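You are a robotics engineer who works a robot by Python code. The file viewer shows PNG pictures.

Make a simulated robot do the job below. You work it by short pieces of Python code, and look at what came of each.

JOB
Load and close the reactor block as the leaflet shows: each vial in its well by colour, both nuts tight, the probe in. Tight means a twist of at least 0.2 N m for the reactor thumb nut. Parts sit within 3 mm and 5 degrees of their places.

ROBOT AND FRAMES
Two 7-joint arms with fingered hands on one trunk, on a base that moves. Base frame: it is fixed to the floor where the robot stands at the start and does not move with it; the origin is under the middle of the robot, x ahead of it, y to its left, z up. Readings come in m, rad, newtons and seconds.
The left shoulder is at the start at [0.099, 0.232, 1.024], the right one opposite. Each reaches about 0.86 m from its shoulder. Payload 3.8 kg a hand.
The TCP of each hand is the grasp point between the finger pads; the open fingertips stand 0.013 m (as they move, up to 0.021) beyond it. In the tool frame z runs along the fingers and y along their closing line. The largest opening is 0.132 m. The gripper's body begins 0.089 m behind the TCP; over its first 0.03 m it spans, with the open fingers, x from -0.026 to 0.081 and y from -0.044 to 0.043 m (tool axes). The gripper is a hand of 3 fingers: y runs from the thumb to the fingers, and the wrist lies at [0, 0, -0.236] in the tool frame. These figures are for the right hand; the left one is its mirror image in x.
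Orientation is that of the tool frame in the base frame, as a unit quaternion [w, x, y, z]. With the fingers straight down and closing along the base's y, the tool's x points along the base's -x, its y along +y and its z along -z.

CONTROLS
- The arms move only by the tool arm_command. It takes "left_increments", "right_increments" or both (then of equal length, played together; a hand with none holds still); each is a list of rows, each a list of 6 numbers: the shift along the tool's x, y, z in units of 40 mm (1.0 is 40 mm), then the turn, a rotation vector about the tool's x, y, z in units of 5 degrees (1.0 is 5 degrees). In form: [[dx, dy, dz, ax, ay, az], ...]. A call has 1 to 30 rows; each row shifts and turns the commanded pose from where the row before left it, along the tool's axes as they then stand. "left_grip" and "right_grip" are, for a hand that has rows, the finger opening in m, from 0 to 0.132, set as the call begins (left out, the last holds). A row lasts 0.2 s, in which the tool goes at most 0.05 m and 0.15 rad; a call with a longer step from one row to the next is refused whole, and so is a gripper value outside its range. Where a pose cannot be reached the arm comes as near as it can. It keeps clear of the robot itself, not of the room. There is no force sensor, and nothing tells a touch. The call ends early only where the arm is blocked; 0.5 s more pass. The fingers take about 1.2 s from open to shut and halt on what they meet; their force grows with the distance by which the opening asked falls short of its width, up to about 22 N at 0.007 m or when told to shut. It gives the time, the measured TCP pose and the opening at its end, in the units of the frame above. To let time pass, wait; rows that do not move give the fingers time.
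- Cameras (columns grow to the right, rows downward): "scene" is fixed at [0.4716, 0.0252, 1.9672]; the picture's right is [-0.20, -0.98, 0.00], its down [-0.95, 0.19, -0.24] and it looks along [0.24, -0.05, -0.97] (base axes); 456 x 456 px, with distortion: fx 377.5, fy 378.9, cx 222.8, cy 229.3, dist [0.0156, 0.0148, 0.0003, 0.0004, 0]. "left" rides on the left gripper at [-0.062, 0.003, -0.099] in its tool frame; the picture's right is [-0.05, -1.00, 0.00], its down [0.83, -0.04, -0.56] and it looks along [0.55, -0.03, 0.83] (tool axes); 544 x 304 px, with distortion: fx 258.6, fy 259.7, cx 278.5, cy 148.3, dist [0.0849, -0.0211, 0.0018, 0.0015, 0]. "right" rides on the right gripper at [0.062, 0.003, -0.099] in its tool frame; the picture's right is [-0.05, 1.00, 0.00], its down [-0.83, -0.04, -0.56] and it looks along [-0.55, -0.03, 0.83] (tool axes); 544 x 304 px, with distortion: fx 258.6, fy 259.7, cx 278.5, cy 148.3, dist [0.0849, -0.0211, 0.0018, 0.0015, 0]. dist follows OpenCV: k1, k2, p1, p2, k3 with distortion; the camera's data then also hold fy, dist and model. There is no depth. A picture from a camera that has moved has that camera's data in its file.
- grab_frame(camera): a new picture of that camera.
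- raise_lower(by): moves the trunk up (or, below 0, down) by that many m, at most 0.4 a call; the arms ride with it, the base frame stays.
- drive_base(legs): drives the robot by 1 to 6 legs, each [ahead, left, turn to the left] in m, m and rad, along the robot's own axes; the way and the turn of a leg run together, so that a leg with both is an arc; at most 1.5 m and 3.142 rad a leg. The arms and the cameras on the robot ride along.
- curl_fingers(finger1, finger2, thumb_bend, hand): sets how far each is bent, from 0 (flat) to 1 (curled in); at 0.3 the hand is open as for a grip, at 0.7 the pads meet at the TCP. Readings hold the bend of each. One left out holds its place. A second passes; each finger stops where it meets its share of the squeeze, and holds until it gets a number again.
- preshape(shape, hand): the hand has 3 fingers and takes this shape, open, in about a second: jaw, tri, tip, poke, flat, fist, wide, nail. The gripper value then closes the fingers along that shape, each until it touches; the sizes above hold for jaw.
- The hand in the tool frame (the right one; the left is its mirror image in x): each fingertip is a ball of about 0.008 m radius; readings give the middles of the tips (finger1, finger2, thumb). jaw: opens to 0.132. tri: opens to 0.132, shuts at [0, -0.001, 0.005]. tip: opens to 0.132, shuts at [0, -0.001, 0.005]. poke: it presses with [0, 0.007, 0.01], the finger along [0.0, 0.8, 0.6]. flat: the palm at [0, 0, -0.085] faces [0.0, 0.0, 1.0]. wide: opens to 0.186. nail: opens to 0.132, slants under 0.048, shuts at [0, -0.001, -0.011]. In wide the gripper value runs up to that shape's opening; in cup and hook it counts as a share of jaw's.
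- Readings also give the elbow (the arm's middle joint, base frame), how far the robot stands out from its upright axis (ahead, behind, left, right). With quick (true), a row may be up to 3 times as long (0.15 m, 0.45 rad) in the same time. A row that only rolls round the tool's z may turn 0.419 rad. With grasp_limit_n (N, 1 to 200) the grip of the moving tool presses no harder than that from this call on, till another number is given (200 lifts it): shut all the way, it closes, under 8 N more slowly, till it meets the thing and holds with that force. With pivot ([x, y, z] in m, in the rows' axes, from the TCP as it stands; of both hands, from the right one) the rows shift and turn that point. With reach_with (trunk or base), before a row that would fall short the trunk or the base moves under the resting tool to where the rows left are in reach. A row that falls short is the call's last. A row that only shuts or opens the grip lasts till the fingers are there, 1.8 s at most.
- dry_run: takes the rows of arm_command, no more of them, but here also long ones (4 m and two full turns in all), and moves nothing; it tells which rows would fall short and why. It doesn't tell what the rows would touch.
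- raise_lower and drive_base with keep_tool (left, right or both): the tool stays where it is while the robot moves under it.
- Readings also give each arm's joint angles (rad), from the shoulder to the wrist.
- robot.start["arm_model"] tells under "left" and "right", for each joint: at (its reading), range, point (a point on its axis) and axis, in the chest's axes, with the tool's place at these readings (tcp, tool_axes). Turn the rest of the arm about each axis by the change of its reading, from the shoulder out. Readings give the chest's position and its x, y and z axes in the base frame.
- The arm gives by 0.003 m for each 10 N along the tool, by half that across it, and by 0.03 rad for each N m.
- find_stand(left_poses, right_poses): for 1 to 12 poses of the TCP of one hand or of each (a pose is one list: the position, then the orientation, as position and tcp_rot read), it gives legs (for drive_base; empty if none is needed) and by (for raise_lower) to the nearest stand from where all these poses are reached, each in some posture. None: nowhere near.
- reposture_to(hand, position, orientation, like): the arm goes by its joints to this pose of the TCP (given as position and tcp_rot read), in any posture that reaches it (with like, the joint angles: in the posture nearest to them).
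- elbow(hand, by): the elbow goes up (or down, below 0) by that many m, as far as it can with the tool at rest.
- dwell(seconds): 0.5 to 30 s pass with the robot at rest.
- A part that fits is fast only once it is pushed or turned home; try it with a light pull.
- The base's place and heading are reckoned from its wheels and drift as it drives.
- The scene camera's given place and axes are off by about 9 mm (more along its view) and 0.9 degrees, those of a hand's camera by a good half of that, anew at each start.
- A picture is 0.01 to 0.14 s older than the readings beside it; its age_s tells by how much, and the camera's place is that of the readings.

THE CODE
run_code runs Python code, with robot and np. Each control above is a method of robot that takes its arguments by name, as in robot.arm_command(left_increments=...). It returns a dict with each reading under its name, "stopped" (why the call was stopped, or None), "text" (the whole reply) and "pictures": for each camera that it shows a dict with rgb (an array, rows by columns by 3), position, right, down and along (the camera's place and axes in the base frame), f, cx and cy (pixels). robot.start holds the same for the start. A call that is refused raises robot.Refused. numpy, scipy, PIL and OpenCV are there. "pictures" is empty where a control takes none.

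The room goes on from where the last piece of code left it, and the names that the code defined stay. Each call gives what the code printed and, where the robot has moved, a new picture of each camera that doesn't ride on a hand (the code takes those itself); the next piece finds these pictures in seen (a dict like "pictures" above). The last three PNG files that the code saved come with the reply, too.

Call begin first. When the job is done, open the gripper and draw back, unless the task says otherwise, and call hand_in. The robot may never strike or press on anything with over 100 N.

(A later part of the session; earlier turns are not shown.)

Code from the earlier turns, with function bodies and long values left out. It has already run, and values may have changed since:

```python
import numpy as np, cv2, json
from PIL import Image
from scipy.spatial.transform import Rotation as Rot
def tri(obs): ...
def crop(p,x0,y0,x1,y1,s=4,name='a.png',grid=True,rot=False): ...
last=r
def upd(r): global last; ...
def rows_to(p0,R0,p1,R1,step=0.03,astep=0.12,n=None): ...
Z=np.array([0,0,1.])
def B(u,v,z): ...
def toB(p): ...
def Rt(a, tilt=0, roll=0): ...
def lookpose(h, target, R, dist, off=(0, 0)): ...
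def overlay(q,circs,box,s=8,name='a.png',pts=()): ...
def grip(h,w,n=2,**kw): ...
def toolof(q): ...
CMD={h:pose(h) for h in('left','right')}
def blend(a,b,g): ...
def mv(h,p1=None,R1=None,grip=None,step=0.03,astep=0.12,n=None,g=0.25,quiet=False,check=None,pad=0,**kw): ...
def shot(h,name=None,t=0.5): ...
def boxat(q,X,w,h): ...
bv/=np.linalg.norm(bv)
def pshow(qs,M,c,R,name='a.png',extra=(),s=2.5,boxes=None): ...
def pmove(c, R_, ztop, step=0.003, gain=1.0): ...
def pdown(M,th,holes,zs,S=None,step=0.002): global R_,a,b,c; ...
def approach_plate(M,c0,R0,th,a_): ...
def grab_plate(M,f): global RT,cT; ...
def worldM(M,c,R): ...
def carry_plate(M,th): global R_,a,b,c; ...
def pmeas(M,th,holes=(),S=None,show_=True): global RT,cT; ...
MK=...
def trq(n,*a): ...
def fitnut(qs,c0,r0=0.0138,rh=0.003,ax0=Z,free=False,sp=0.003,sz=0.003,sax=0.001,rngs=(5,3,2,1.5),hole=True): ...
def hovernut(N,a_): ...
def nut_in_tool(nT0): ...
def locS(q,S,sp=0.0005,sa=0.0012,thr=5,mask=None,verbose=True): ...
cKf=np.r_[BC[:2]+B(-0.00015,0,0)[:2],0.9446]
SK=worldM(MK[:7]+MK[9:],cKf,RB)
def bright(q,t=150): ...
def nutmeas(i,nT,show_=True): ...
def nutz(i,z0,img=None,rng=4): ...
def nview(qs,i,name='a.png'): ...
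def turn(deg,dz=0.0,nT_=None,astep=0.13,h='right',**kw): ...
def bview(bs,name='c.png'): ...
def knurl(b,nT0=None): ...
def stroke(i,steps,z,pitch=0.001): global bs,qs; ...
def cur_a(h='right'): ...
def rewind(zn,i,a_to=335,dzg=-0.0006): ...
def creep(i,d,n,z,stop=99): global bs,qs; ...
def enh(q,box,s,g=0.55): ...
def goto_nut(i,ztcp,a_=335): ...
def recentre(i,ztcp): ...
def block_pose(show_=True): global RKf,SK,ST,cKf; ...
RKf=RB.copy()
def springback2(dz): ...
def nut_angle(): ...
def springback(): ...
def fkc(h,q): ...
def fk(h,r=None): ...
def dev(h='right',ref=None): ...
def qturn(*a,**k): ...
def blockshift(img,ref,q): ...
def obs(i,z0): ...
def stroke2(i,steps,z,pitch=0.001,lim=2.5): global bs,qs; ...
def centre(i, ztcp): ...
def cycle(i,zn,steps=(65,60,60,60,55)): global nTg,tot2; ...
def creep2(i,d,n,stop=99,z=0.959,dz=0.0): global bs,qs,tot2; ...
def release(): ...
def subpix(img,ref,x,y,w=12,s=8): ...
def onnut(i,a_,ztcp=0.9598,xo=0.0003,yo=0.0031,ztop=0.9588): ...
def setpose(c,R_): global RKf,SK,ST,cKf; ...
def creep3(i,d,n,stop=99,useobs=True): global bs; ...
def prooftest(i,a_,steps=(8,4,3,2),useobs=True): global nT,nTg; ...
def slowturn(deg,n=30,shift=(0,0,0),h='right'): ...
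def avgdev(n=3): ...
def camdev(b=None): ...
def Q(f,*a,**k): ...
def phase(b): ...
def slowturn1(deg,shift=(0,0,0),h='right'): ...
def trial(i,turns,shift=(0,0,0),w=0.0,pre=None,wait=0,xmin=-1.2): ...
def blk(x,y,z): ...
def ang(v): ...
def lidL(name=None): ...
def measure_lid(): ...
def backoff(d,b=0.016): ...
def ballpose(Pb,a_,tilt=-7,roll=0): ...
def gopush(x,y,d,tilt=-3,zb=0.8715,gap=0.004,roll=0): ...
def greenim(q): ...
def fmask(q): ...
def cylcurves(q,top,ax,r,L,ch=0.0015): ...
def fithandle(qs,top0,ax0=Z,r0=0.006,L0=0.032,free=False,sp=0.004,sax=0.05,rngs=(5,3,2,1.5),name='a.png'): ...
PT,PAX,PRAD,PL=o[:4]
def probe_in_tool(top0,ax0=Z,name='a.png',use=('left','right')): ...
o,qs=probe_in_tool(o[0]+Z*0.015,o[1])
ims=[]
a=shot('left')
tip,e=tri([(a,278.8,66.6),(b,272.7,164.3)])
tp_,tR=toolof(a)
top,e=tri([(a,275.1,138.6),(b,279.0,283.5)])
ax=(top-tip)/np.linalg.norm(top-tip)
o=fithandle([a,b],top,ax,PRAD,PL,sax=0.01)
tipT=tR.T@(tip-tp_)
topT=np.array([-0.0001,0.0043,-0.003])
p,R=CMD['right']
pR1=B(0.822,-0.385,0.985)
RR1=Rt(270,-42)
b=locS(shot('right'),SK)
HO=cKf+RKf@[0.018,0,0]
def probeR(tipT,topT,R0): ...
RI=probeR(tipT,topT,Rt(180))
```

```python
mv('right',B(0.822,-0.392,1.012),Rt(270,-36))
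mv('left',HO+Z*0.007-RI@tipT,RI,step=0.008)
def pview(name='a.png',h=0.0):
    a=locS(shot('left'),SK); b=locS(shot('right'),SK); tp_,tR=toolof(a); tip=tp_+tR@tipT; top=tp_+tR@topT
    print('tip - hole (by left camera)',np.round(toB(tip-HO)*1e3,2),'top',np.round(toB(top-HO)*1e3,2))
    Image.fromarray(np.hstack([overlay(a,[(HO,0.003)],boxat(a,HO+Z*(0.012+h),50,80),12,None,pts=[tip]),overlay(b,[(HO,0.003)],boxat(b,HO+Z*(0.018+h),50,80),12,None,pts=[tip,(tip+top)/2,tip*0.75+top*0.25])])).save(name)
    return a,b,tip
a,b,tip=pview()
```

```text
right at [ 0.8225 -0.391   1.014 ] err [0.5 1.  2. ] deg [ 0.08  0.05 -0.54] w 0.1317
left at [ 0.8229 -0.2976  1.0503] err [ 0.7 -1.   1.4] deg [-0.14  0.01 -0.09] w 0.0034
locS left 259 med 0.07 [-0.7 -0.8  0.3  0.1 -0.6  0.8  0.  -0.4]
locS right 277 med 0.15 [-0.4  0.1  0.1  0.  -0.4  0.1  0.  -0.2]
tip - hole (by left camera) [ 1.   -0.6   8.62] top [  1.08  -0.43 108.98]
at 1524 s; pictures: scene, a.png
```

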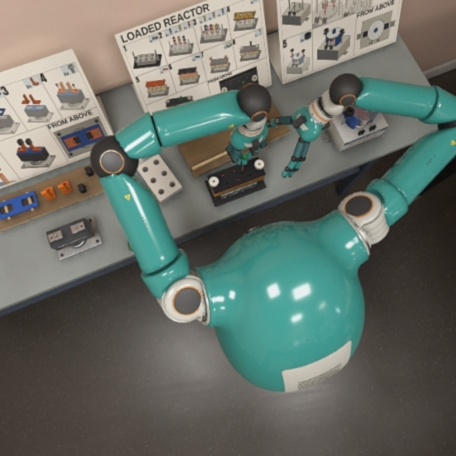

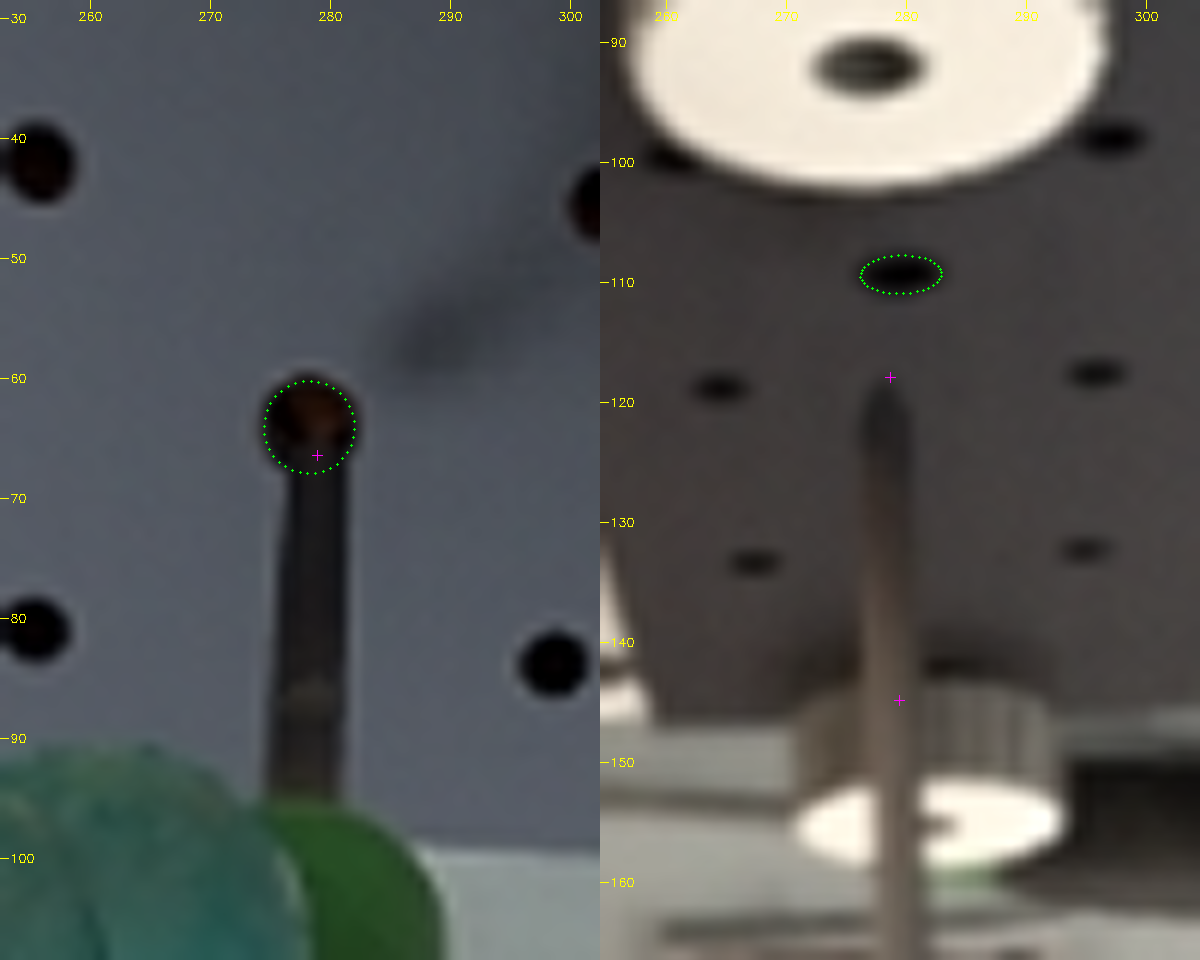

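```python
tipT=tipT+np.array([-0.0003,0,0]); topT=topT+np.array([-0.0003,0,0])
CMD['left']=toolof(a); mv('left',HO+Z*0.002-RI@tipT,RI,step=0.003,g=0)
a,b,tip=pview()
```

```text
left at [ 0.8227 -0.2971  1.0419] err [ 0.8 -0.6 -2. ] deg [-0.14  0.    0.02] w 0.0034
locS left 258 med 0.07 [-0.9  0.3 -0.2 -0.2 -0.6  0.4  0.1 -0.4]
locS right 277 med 0.12 [-0.4  0.1  0.2  0.  -0.5  0.2  0.1 -0.2]
tip - hole (by left camera) [ 0.65 -0.25  1.29] top [  0.74  -0.03 101.65]
at 1526 s; pictures: scene, a.png
```

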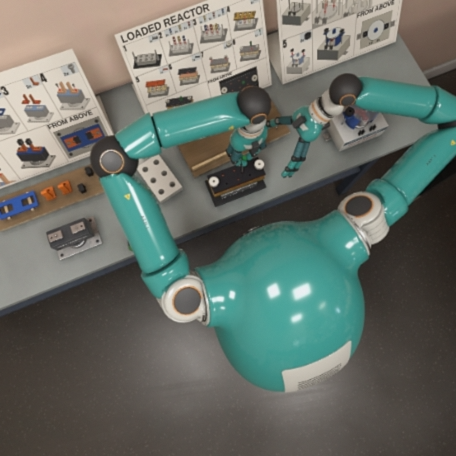

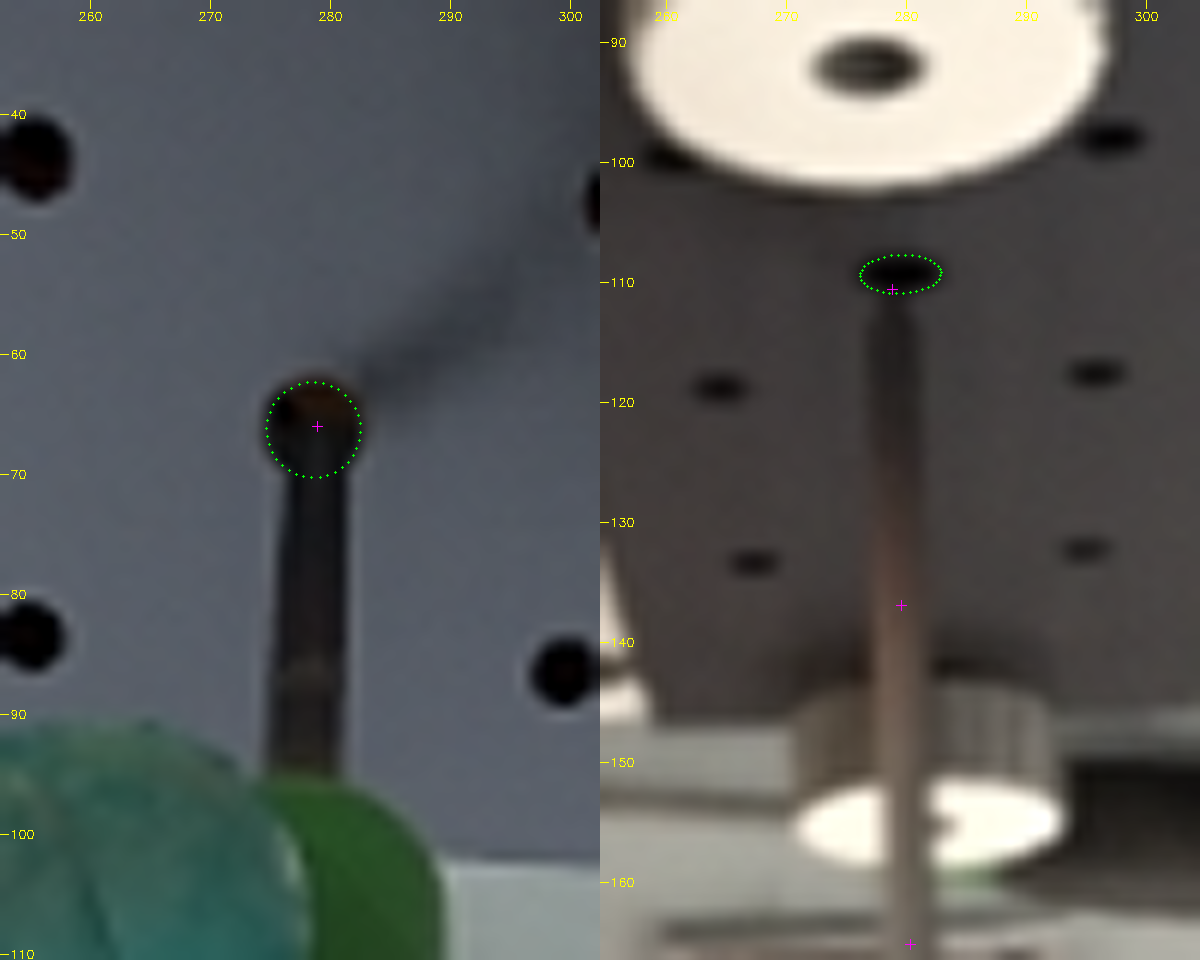

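```python
aref=a['rgb'].copy()
def feed(depth,step=0.002):
    global a,b
    mv('left',HO-Z*depth-RI@tipT,RI,step=step,g=0,quiet=True)
    q=shot('left'); a=locS(q,SK,verbose=False); tp_,tR=toolof(a); tip=tp_+tR@tipT; top=tp_+tR@topT
    s1=subpix(a['rgb'],aref,275,138,w=11,s=8); s2=subpix(a['rgb'],aref,283,101,w=6,s=8)
    print('depth',depth,'tip',np.round(toB(tip-HO)*1e3,2),'top',np.round(toB(top-HO)*1e3,2),'slip',s1,s2,'w',last['left_grip_width'])
    lag=tp_[2]-CMD['left'][0][2]
    p,R=blend(CMD['left'],(tp_,tR),0.7); CMD['left']=(p,R)
    return np.abs(s1[0]).max()<1.5 and lag<0.002
for dep in(0.005,0.013,0.022,0.029):
    ok=feed(dep)
    if not ok: print('check'); break
b=locS(shot('right'),SK)
Image.fromarray(np.hstack([crop(a,245,50,315,160,8,None),crop(b,245,95,315,205,8,None)])).save('a.png')
```

```text
depth 0.005 tip [-0.09 -0.03 -5.48] top [ 0.09  0.22 94.87] slip (array([-0.08, -0.04]), 1.0) (array([ 0.02, -0.05]), 1.0) w 0.0034
depth 0.013 tip [ -0.13  -0.06 -13.2 ] top [-0.03  0.17 87.16] slip (array([-0.09, -0.04]), 1.0) (array([0.06, 0.03]), 0.98) w 0.0037
depth 0.022 tip [  0.1   -0.23 -22.24] top [ 0.29  0.   78.12] slip (array([-0.08, -0.04]), 1.0) (array([-0.02, -0.03]), 0.98) w 0.0037
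depth 0.029 tip [ -0.55   0.93 -29.02] top [-0.89  0.34 71.34] slip (array([-0.17, -0.03]), 1.0) (array([ 0.15, -0.05]), 0.92) w 0.0037
locS right 273 med 0.13 [-0.4  0.1  0.1 -0.  -0.3  0.2  0.1 -0.2]
at 1533 s; pictures: scene, a.png
```

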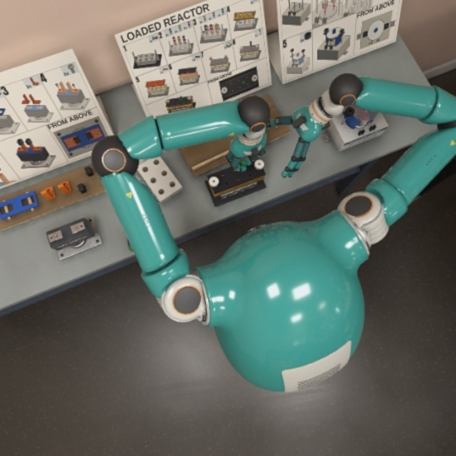

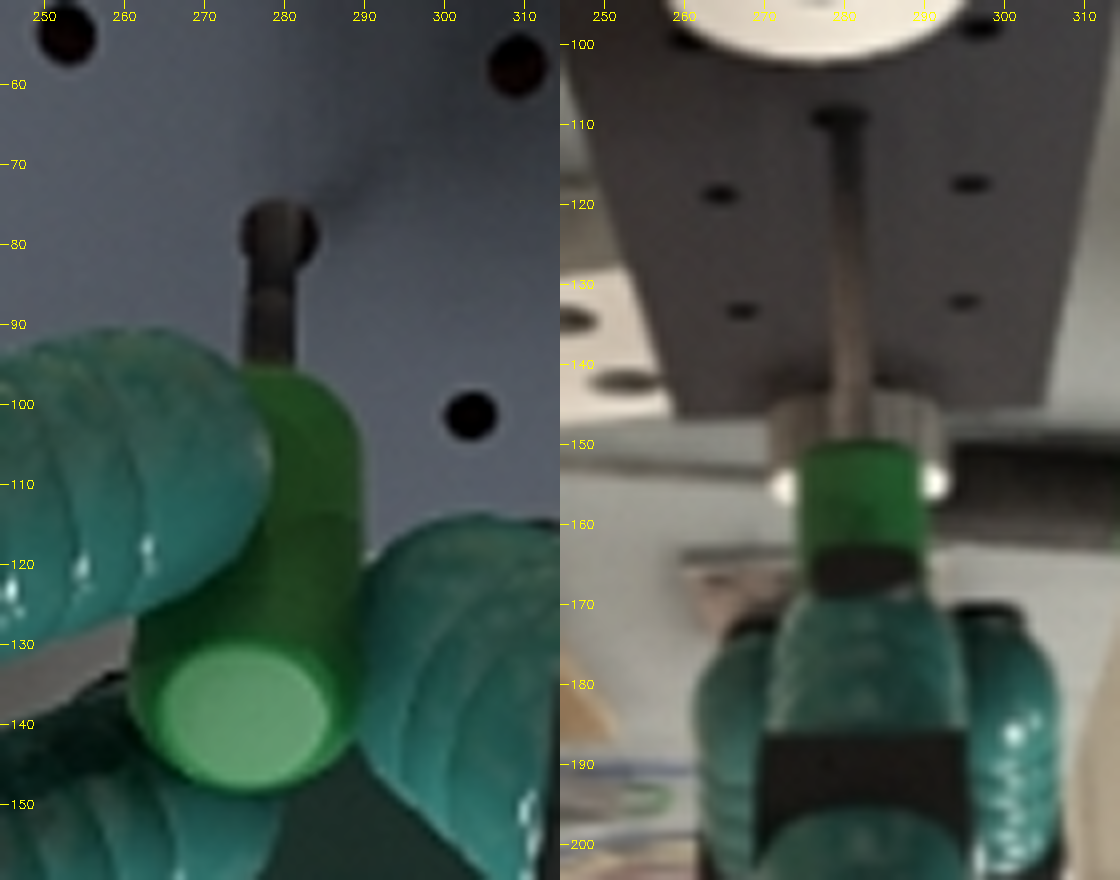

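```python
for dep in(0.035,0.042,0.046,0.051,0.057,0.062):
    ok=feed(dep,0.0015)
    if not ok: print('check'); break
b=locS(shot('right'),SK)
Image.fromarray(np.hstack([crop(a,245,50,315,160,8,None),crop(b,245,85,315,195,8,None)])).save('a.png')
```

```text
depth 0.035 tip [ -0.19  -0.59 -34.99] top [-0.11 -0.32 65.37] slip (array([-0.14, -0.03]), 1.0) (array([ 0.13, -0.  ]), 0.92) w 0.0037
depth 0.042 tip [ -0.17  -0.6  -42.1 ] top [-0.06 -0.46 58.26] slip (array([-0.13, -0.02]), 1.0) (array([ 0.1 , -0.01]), 0.91) w 0.0037
depth 0.046 tip [ -0.08   0.23 -46.24] top [-0.26  0.   54.12] slip (array([-0.13, -0.02]), 1.0) (array([ 0., -0.]), 0.91) w 0.0037
depth 0.051 tip [  0.05   0.42 -50.19] top [-0.12  0.12 50.17] slip (array([-0.15, -0.02]), 1.0) (array([0.69, 1.12]), 0.83) w 0.0037
depth 0.057 tip [  0.21   0.19 -56.67] top [ 0.08 -0.12 43.69] slip (array([-0.16, -0.02]), 1.0) (array([0.83, 1.07]), 0.82) w 0.0037
depth 0.062 tip [ -0.02   0.2  -62.9 ] top [ 0.06  0.23 37.46] slip (array([-0.18, -0.03]), 1.0) (array([1.43, 3.18]), 0.47) w 0.0037
locS right 202 med 0.1 [-0.3  0.1  0.1  0.  -0.4  0.1  0.  -0.2]
at 1544 s; pictures: scene, a.png
```

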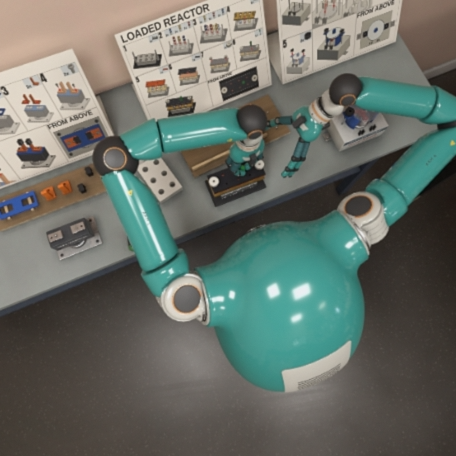

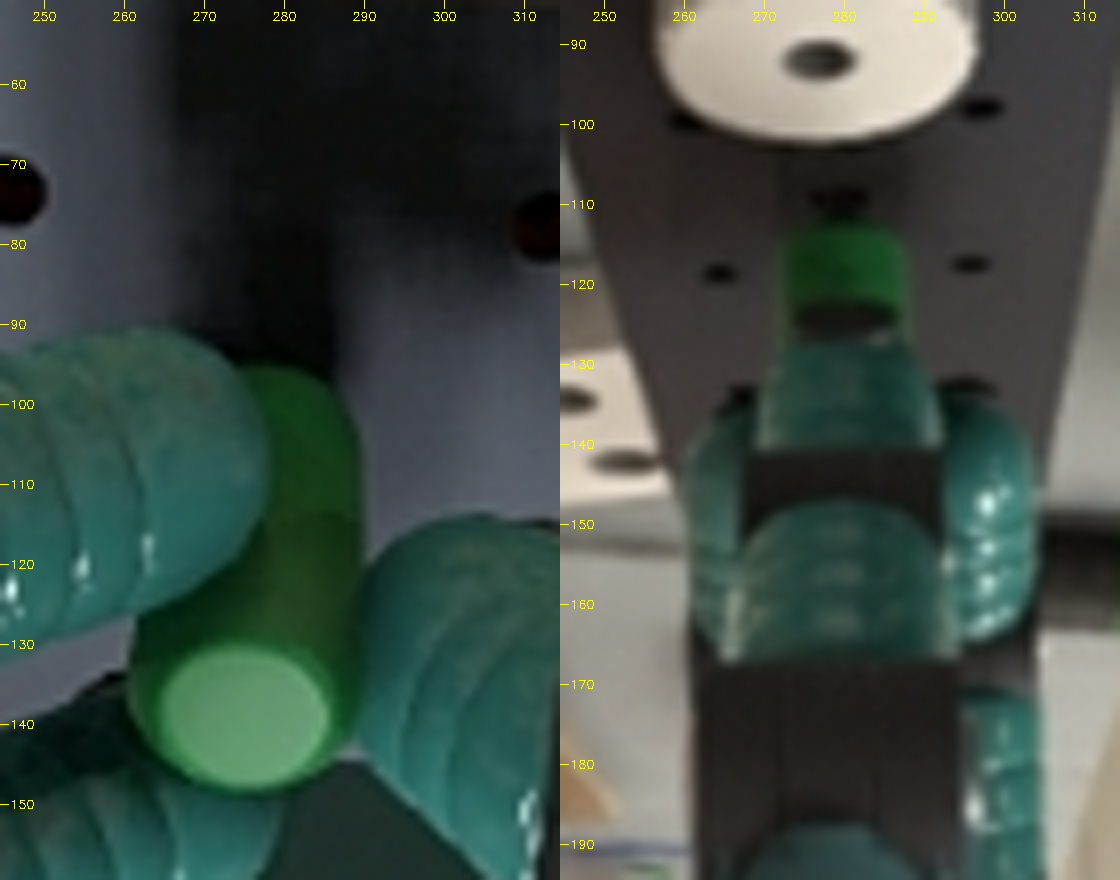

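```python
ims=[]
for dep in(0.0655,0.068,0.070,0.071):
    ok=feed(dep,0.001); b=locS(shot('right'),SK,verbose=False); ims.append(overlay(b,[(HO,0.0065)],(262,95,298,135),10,None))
    print('   cmd-meas mm',round((toolof(a)[0][2]-(HO-Z*dep-RI@tipT)[2])*1e3,1))
    if not ok: print('stop'); break
Image.fromarray(np.hstack(ims)).save('b.png'); crop(a,245,70,315,160,8,'a.png')
```

```text
depth 0.0655 tip [  0.01   0.13 -64.85] top [ 0.08  0.24 35.51] slip (array([-0.17, -0.01]), 0.99) (array([4.63, 6.08]), 0.37) w 0.0037
   cmd-meas mm 0.7
depth 0.068 tip [ -1.03  -0.39 -68.33] top [-0.99 -0.32 32.03] slip (array([-0.2 ,  0.16]), 0.98) (array([5.17, 5.64]), 0.36) w 0.0037
   cmd-meas mm -0.3
depth 0.07 tip [  0.21   0.06 -68.91] top [ 0.35  0.14 31.45] slip (array([-0.06,  0.59]), 0.96) (array([4.49, 5.8 ]), 0.36) w 0.0035
   cmd-meas mm 1.1
depth 0.071 tip [  0.35  -0.42 -69.58] top [ 0.29 -0.26 30.78] slip (array([-1.1 ,  1.17]), 0.97) (array([1.26, 4.31]), 0.43) w 0.0031
   cmd-meas mm 1.4
at 1551 s; pictures: scene, b.png, a.png
```

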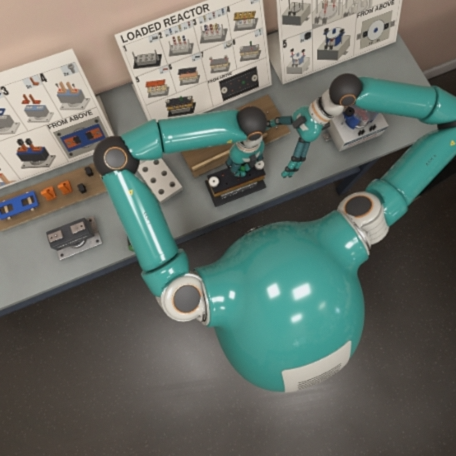

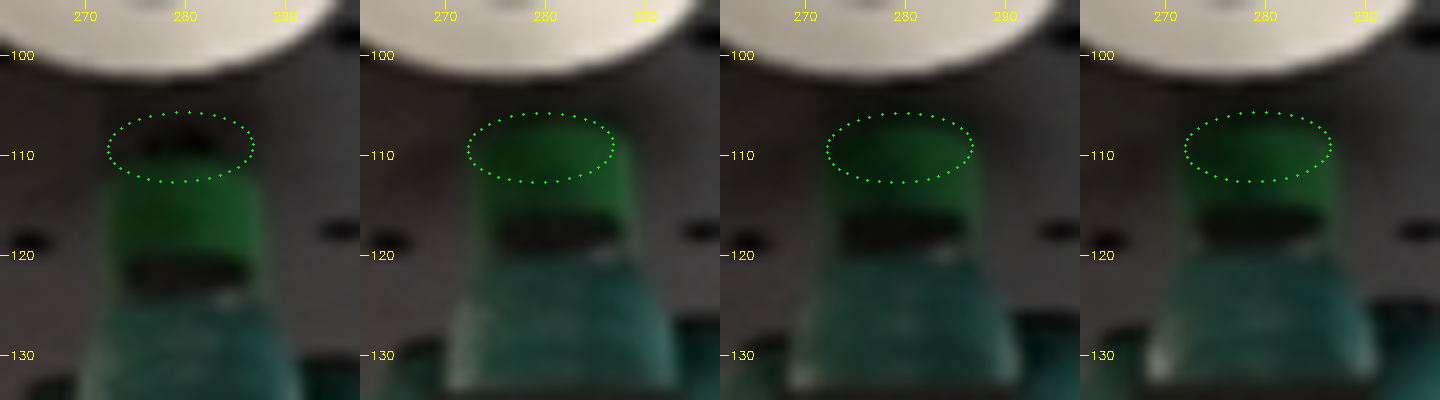

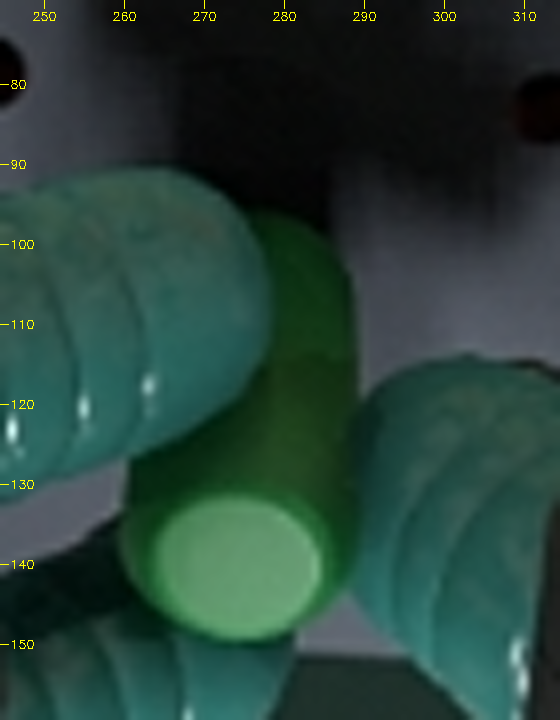

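```python
p,R=CMD['left']; mv('left',p+Z*0.001,R,g=0,quiet=True)
grip('left',0.03,n=3)
p,R=CMD['left']; mv('left',p+Z*0.035,R,step=0.006)
a=locS(shot('left'),SK); b=locS(shot('right'),SK)
o=fithandle([a,b],HO+Z*0.033,Z,PRAD,PL,name='a.png'); print('top - hole',toB(o[0]-HO)*1e3,'bottom',toB(o[0]-o[1]*PL-HO)*1e3,'tilt deg',np.degrees(toB(o[1])[:2]),o[4])
Image.fromarray(np.vstack([cv2.resize(x['rgb'][::-1,::-1],None,fx=2,fy=2,interpolation=cv2.INTER_CUBIC) for x in(a,b)])).save('b.png')
```

```text
grip 0.0294 [[-0.0118, 0.0228, 0.0051], [0.0115, 0.023, 0.0062], [0.0003, -0.0239, 0.0045]]
left at [ 0.8215 -0.2977  1.0047] err [-0.6 -1.  -3.2] deg [0.05 0.13 0.1 ] w 0.0294
locS left 162 med 0.08 [-0.4 -0.1 -0.6  0.1 -0.5  0.4  0.  -0.5]
locS right 239 med 0.14 [-0.4  0.   0.1  0.1 -0.4  0.2  0.1 -0.3]
top - hole [ 0.8673 -0.2862 32.8132] bottom [ 0.751  -0.3257  0.1297] tilt deg [0.2039 0.0692] (100, 0.2)
at 1555 s; pictures: scene, a.png, b.png
```

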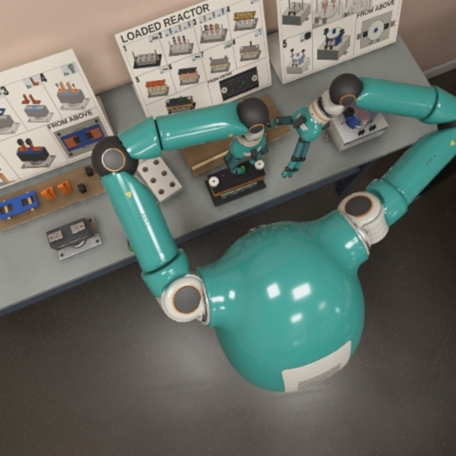

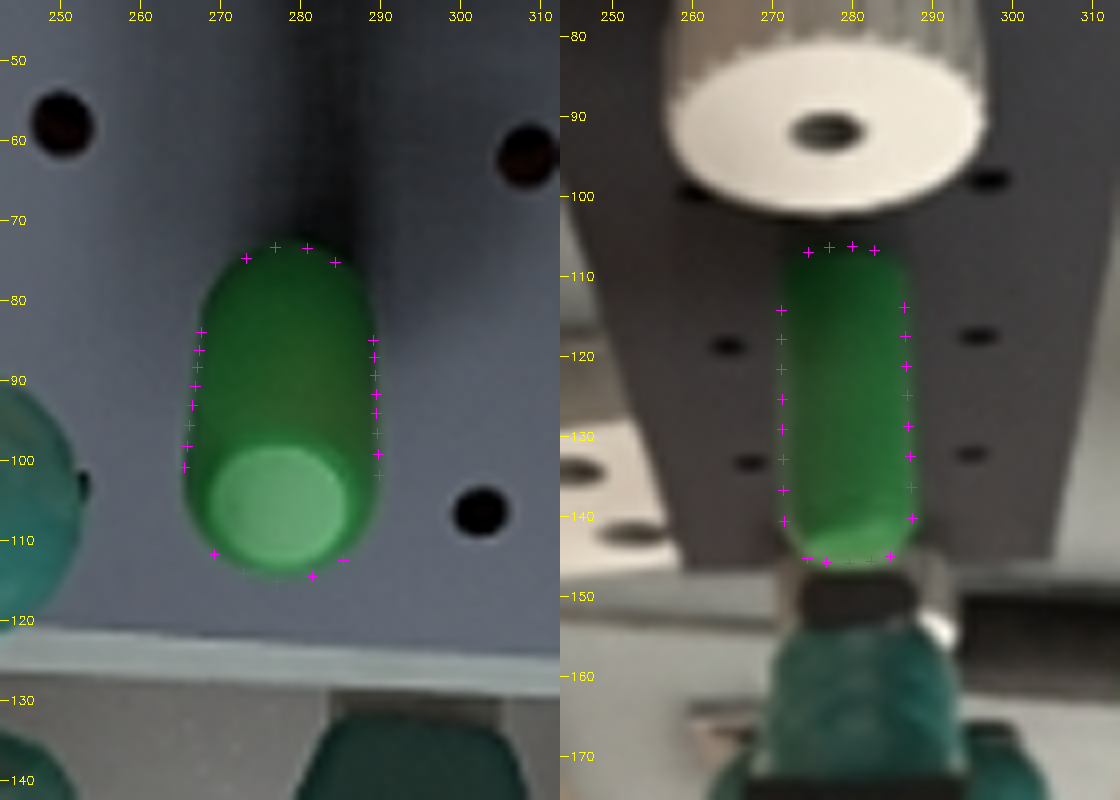

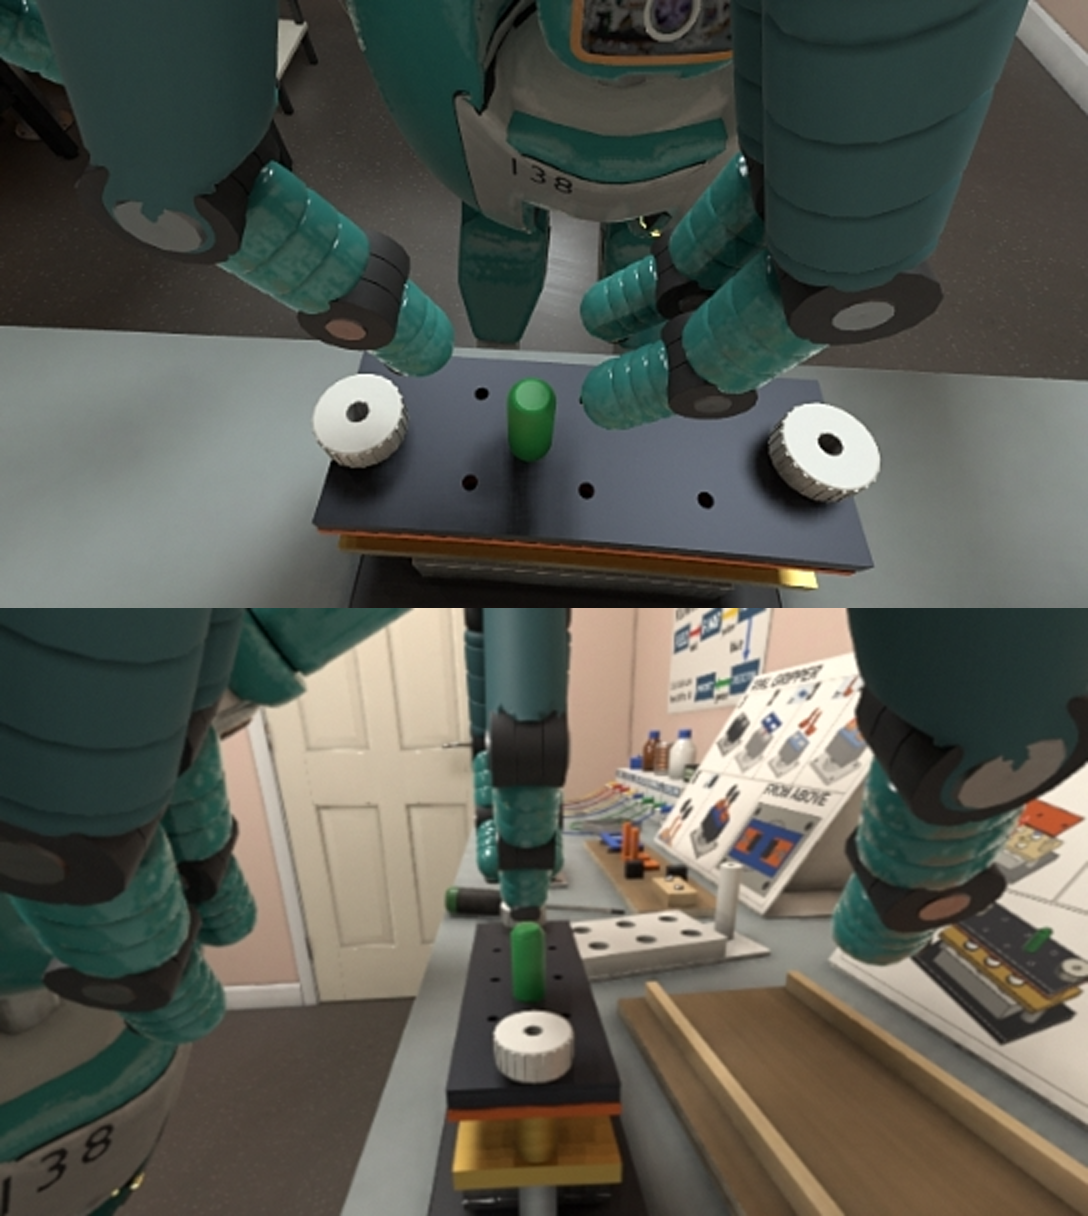

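```python
p,R=CMD['left']; mv('left',p+Z*0.04,R); grip('left',0.132,n=2)
p,R=CMD['right']; mv('right',p+Z*0.03,R)
tgt=np.r_[cKf[:2],0.915]
RV=Rt(180,38); pV=lookpose('left',tgt,RV,0.235); print(toB(pV))
mv('left',np.r_[pV[:2],1.04],RV); mv('left',pV,RV)
a=shot('left'); Image.fromarray(cv2.resize(a['rgb'][::-1,::-1][60:250,130:400],None,fx=5,fy=5,interpolation=cv2.INTER_CUBIC)).save('a.png')
RW=Rt(222,-42); pW=lookpose('right',tgt,RW,0.25); print(toB(pW),robot.dry_run(right_increments=rows_to(*CMD['right'],pW,RW,n=8))['text'].split('\n')[0])
```

```text
left at [ 0.8216 -0.2975  1.046 ] err [-0.3 -0.6 -1.1] deg [-0.08  0.11  0.07] w 0.0294
grip 0.1316 [[-0.0118, 0.0737, 0.0051], [0.0116, 0.0739, 0.0051], [0.0003, -0.0749, 0.0042]]
right at [ 0.8214 -0.3925  1.0435] err [-0.8 -0.7  1. ] deg [0.06 0.04 0.1 ] w 0.1317
[ 0.9359 -0.2707  0.9487]
left at [ 0.9359 -0.2683  1.0409] err [0.  2.4 0.9] deg [-0.1  -0.25  0.18] w 0.1316
left at [ 0.9369 -0.2695  0.9473] err [ 1.   1.2 -1.4] deg [ 0.01 -0.26  0.15] w 0.1316
[ 0.7235 -0.3581  0.9445] right hand would fall short: row 3, 4, 5, 6, 7, 8 (row 3: joint 4 at its end (1 is at the shoulder); short by 0.015 m and 0.087 rad; the last pose is in reach with the trunk moved by -0.2 m; with reach_with the robot looks for a place from which the rows are in reach)
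at 1562 s; pictures: scene, a.png
```

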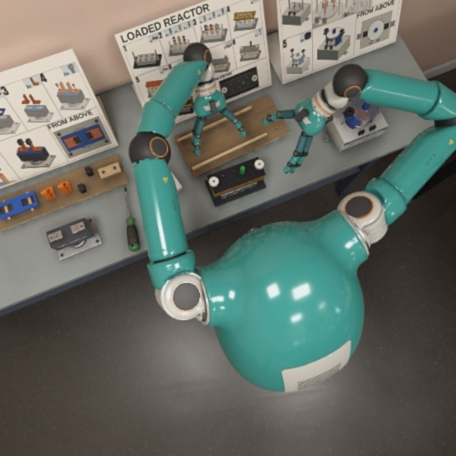

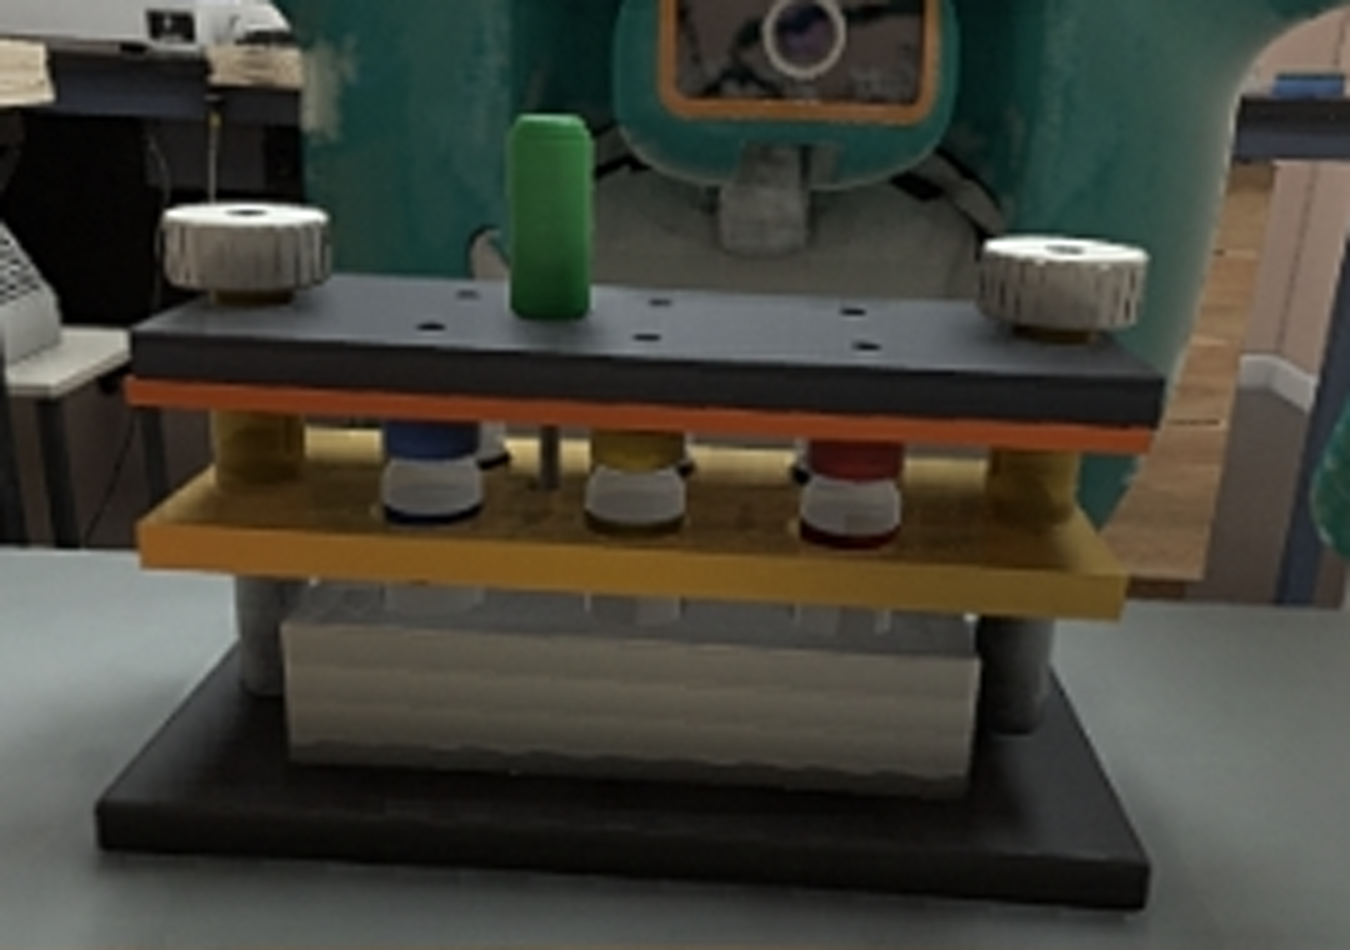

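```python
p,R=CMD['left']; mv('left',p+Z*0.12,R)
mv('left',B(0.88,0.03,1.12),Rt(220,0))
RW=Rt(180,-22); pW=lookpose('right',B(1.17,-0.29,1.01),RW,0.33); print(toB(pW))
p,R=CMD['right']; mv('right',p+Z*0.06,R)
mv('right',pW,RW)
b=shot('right'); Image.fromarray(cv2.resize(b['rgb'][::-1,::-1][:,100:440],None,fx=4,fy=4,interpolation=cv2.INTER_CUBIC)).save('a.png')
```

```text
Traceback (most recent call last):
  File "code164", line 1, in <module>
    p,R=CMD['left']; mv('left',p+Z*0.12,R)
                     ~~^^^^^^^^^^^^^^^^^^^
  File "code30", line 23, in mv
    if 'every row' not in t: raise RuntimeError(t)
                             ^^^^^^^^^^^^^^^^^^^^^
RuntimeError: left hand would fall short: row 4 (row 4: joint 6 at its end (1 is at the shoulder); short by 0.015 m and 0.0 rad; the last pose is in reach with the trunk moved by 0.05 m; with reach_with the robot looks for a place from which the rows are in reach)
at 1562 s; pictures: scene
```

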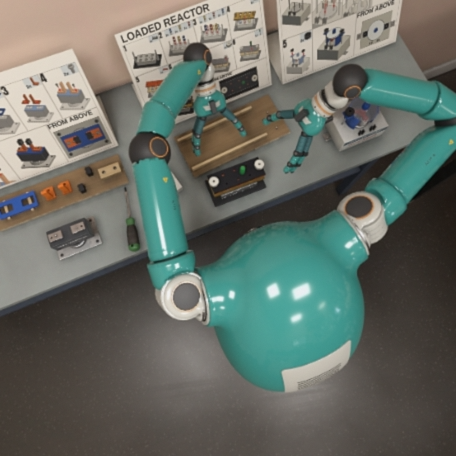

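```python
p,R=CMD['left']; mv('left',p+Z*0.11,Rt(180,10))
mv('left',B(0.88,0.03,1.12),Rt(220,0))
RW=Rt(180,-22); pW=lookpose('right',B(1.17,-0.29,1.01),RW,0.33); print(toB(pW))
p,R=CMD['right']; mv('right',p+Z*0.06,R)
mv('right',pW,RW)
b=shot('right'); Image.fromarray(cv2.resize(b['rgb'][::-1,::-1][:,100:440],None,fx=4,fy=4,interpolation=cv2.INTER_CUBIC)).save('a.png')
```

```text
left at [ 0.9365 -0.2701  1.0573] err [ 0.4  0.2 -1.1] deg [-0.43 -0.05  0.09] w 0.1316
left at [0.8782 0.0305 1.1198] err [-1.8  0.5 -0.2] deg [-0.05 -0.25  0.3 ] w 0.1316
[ 0.992  -0.2838  1.1271]
right at [ 0.8213 -0.3922  1.1021] err [-0.6 -0.2 -0.7] deg [0.07 0.   0.16] w 0.1317
right at [ 0.9917 -0.2837  1.1269] err [-0.4  0.1 -0.2] deg [-0.3   0.27 -0.2 ] w 0.1317
at 1571 s; pictures: scene, a.png
```

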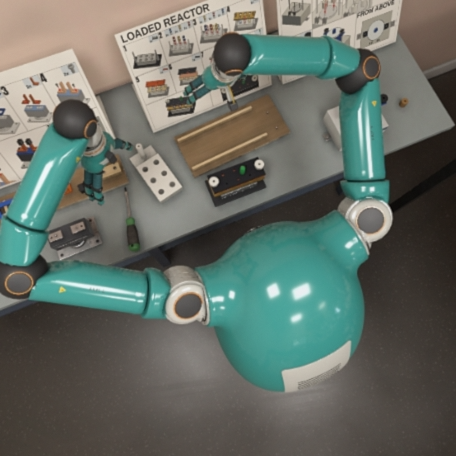

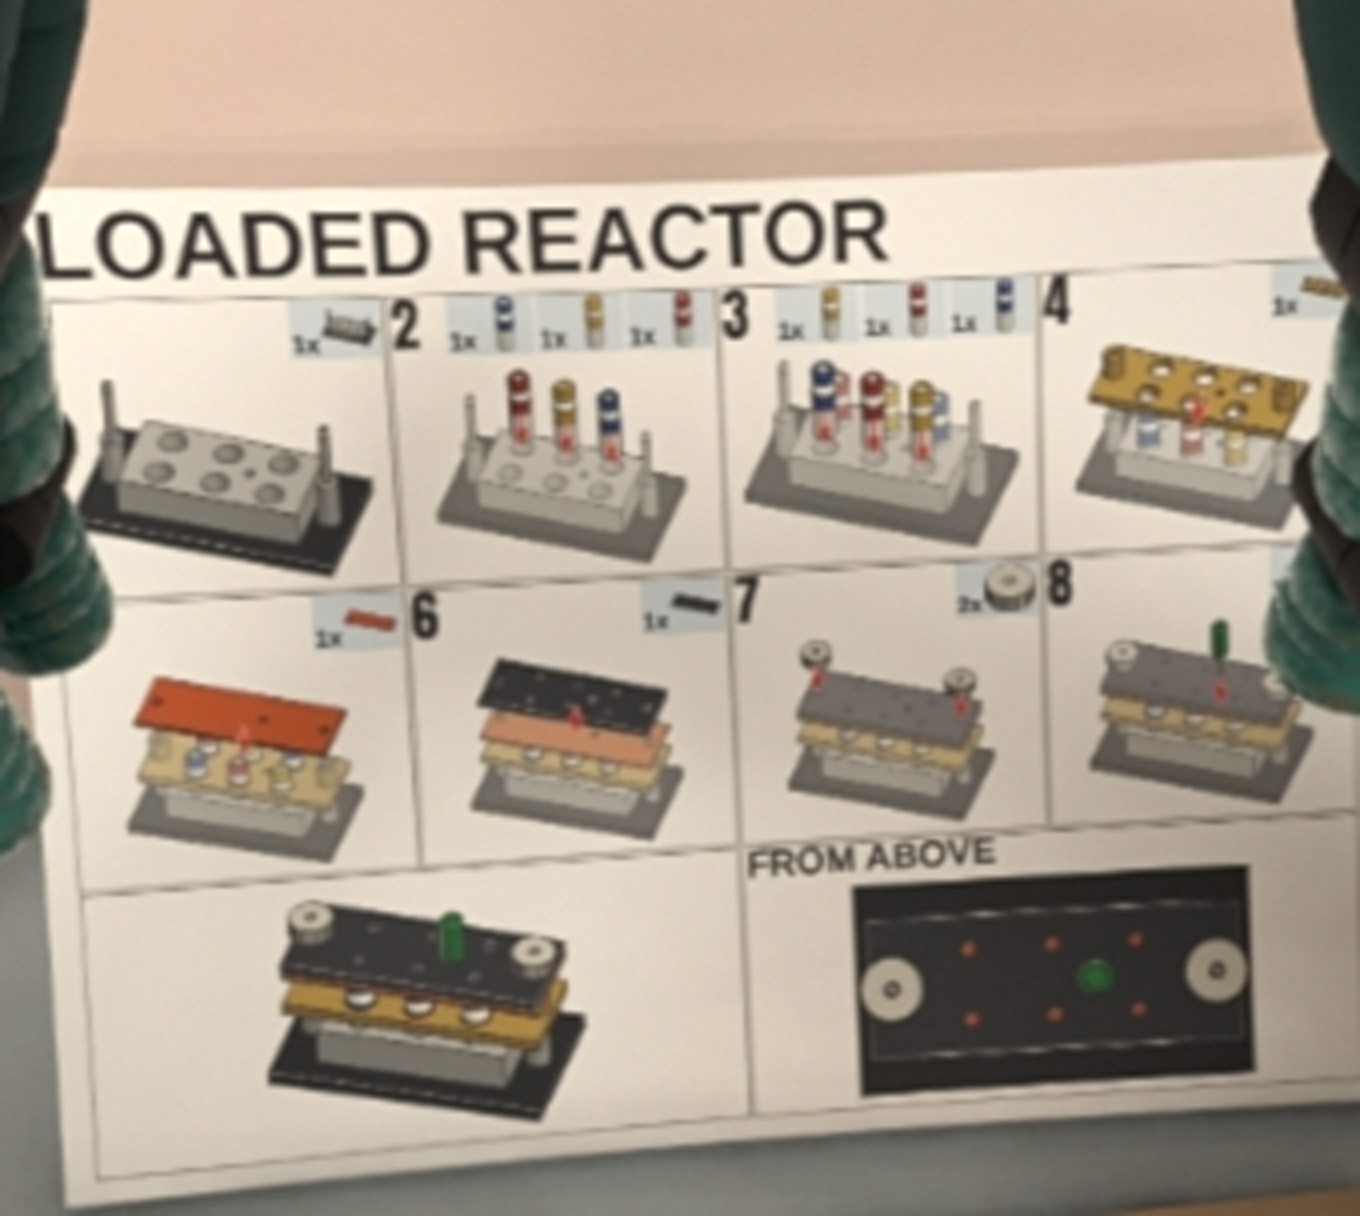

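```python
mv('right',B(0.88,-0.47,1.14),Rt(200,0))
upd(robot.dwell(seconds=3))
s1=robot.grab_frame(camera='scene')['pictures']['scene']['rgb']; s0=robot.start['pictures']['scene']['rgb']
Image.fromarray(np.vstack([cv2.resize(x[20:290],None,fx=2.8,fy=2.8,interpolation=cv2.INTER_CUBIC) for x in(s0,s1)])).save('a.png')
for nm,(x,y) in dict(rack=(160,186),board=(186,140),screwdriver=(133,236),leaflet=(150,40),base=(218,200)).items(): print(nm,subpix(s1,s0,x,y,w=7,s=5))
print(last['left_grip_width'],last['right_grip_width'])
```

```text
right at [ 0.879  -0.4696  1.1397] err [-1.   0.4 -0.3] deg [ 0.1   0.24 -0.26] w 0.1317
rack (array([0.21, 0.72]), 0.85)
board (array([ 1.1 , -0.92]), 0.16)
screwdriver (array([-0.09,  0.64]), 0.93)
leaflet (array([0.06, 0.05]), 1.0)
base (array([-0.11,  0.25]), 0.81)
0.1316 0.1317
at 1576 s; pictures: scene, a.png
```

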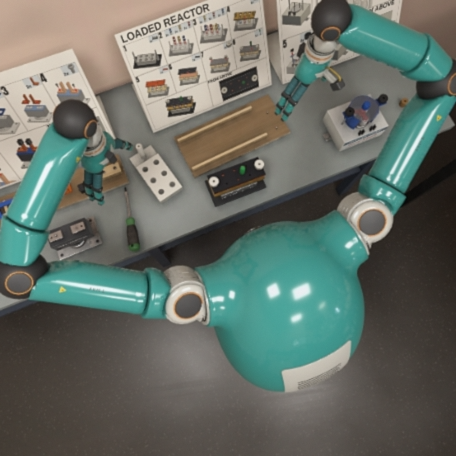

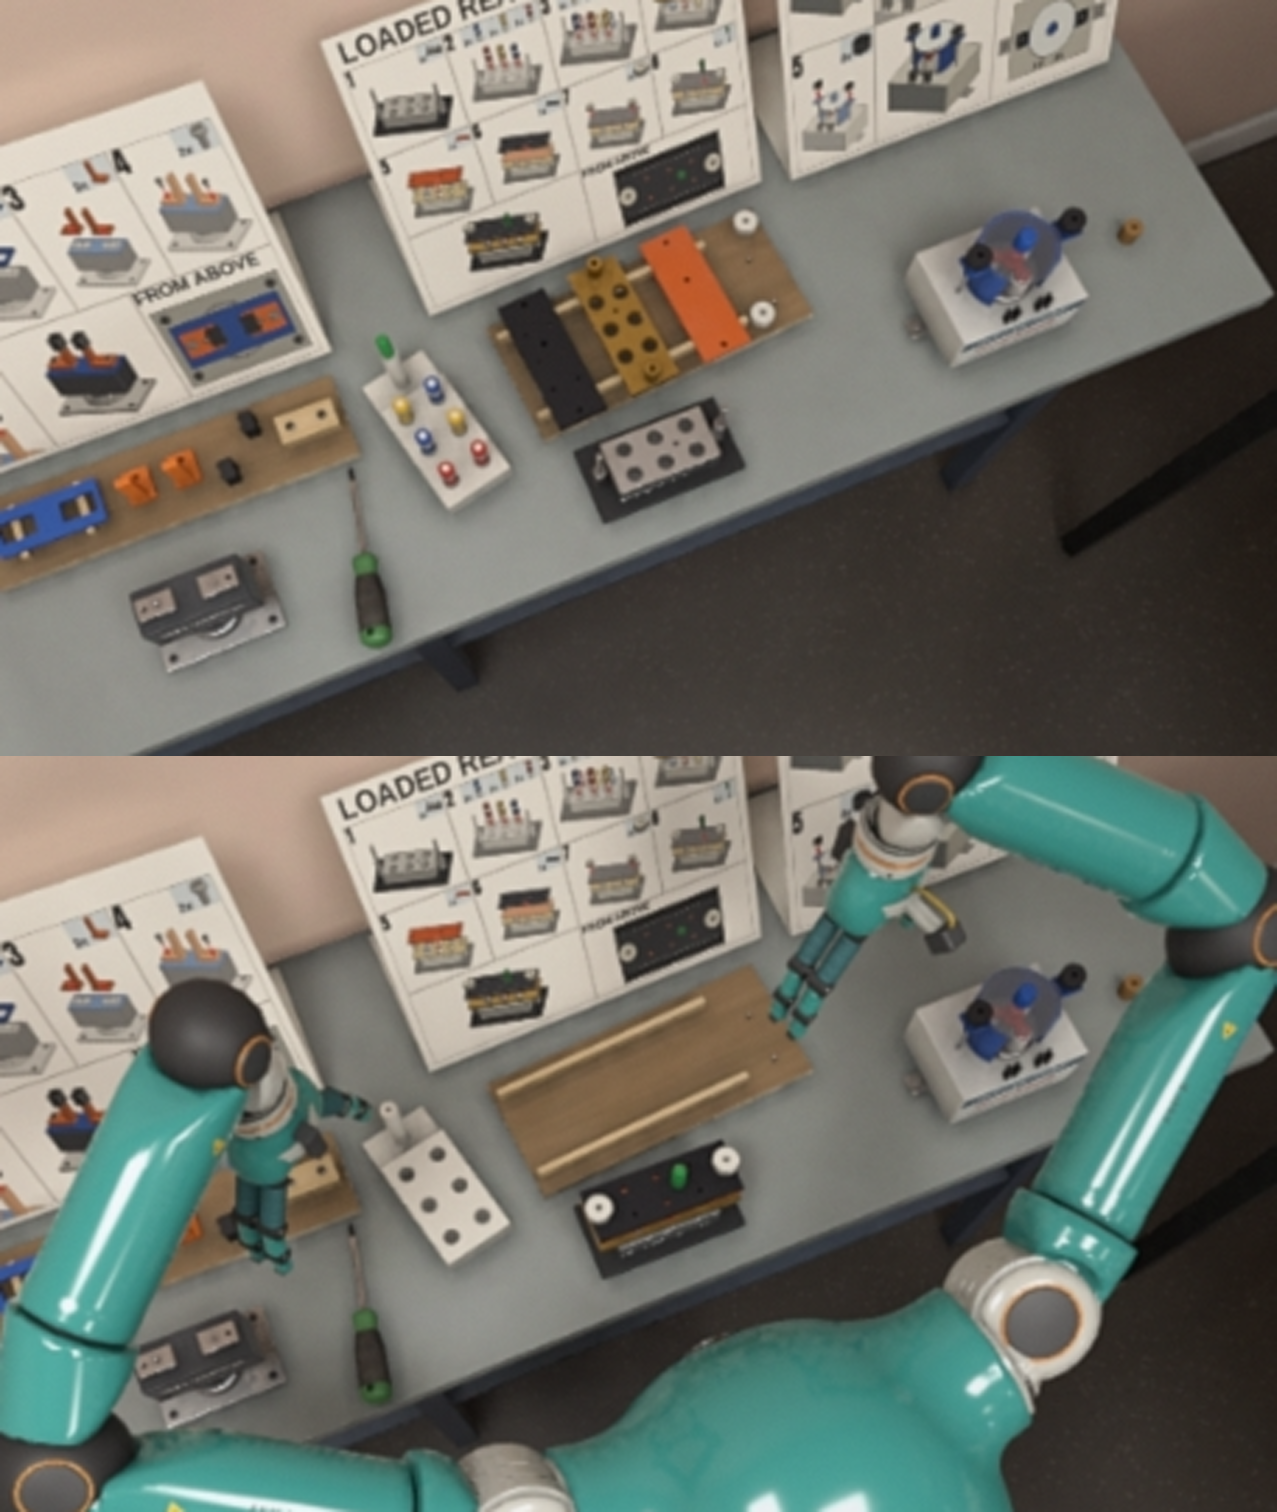

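Request:
hand_in()

```text
Handed in.
```

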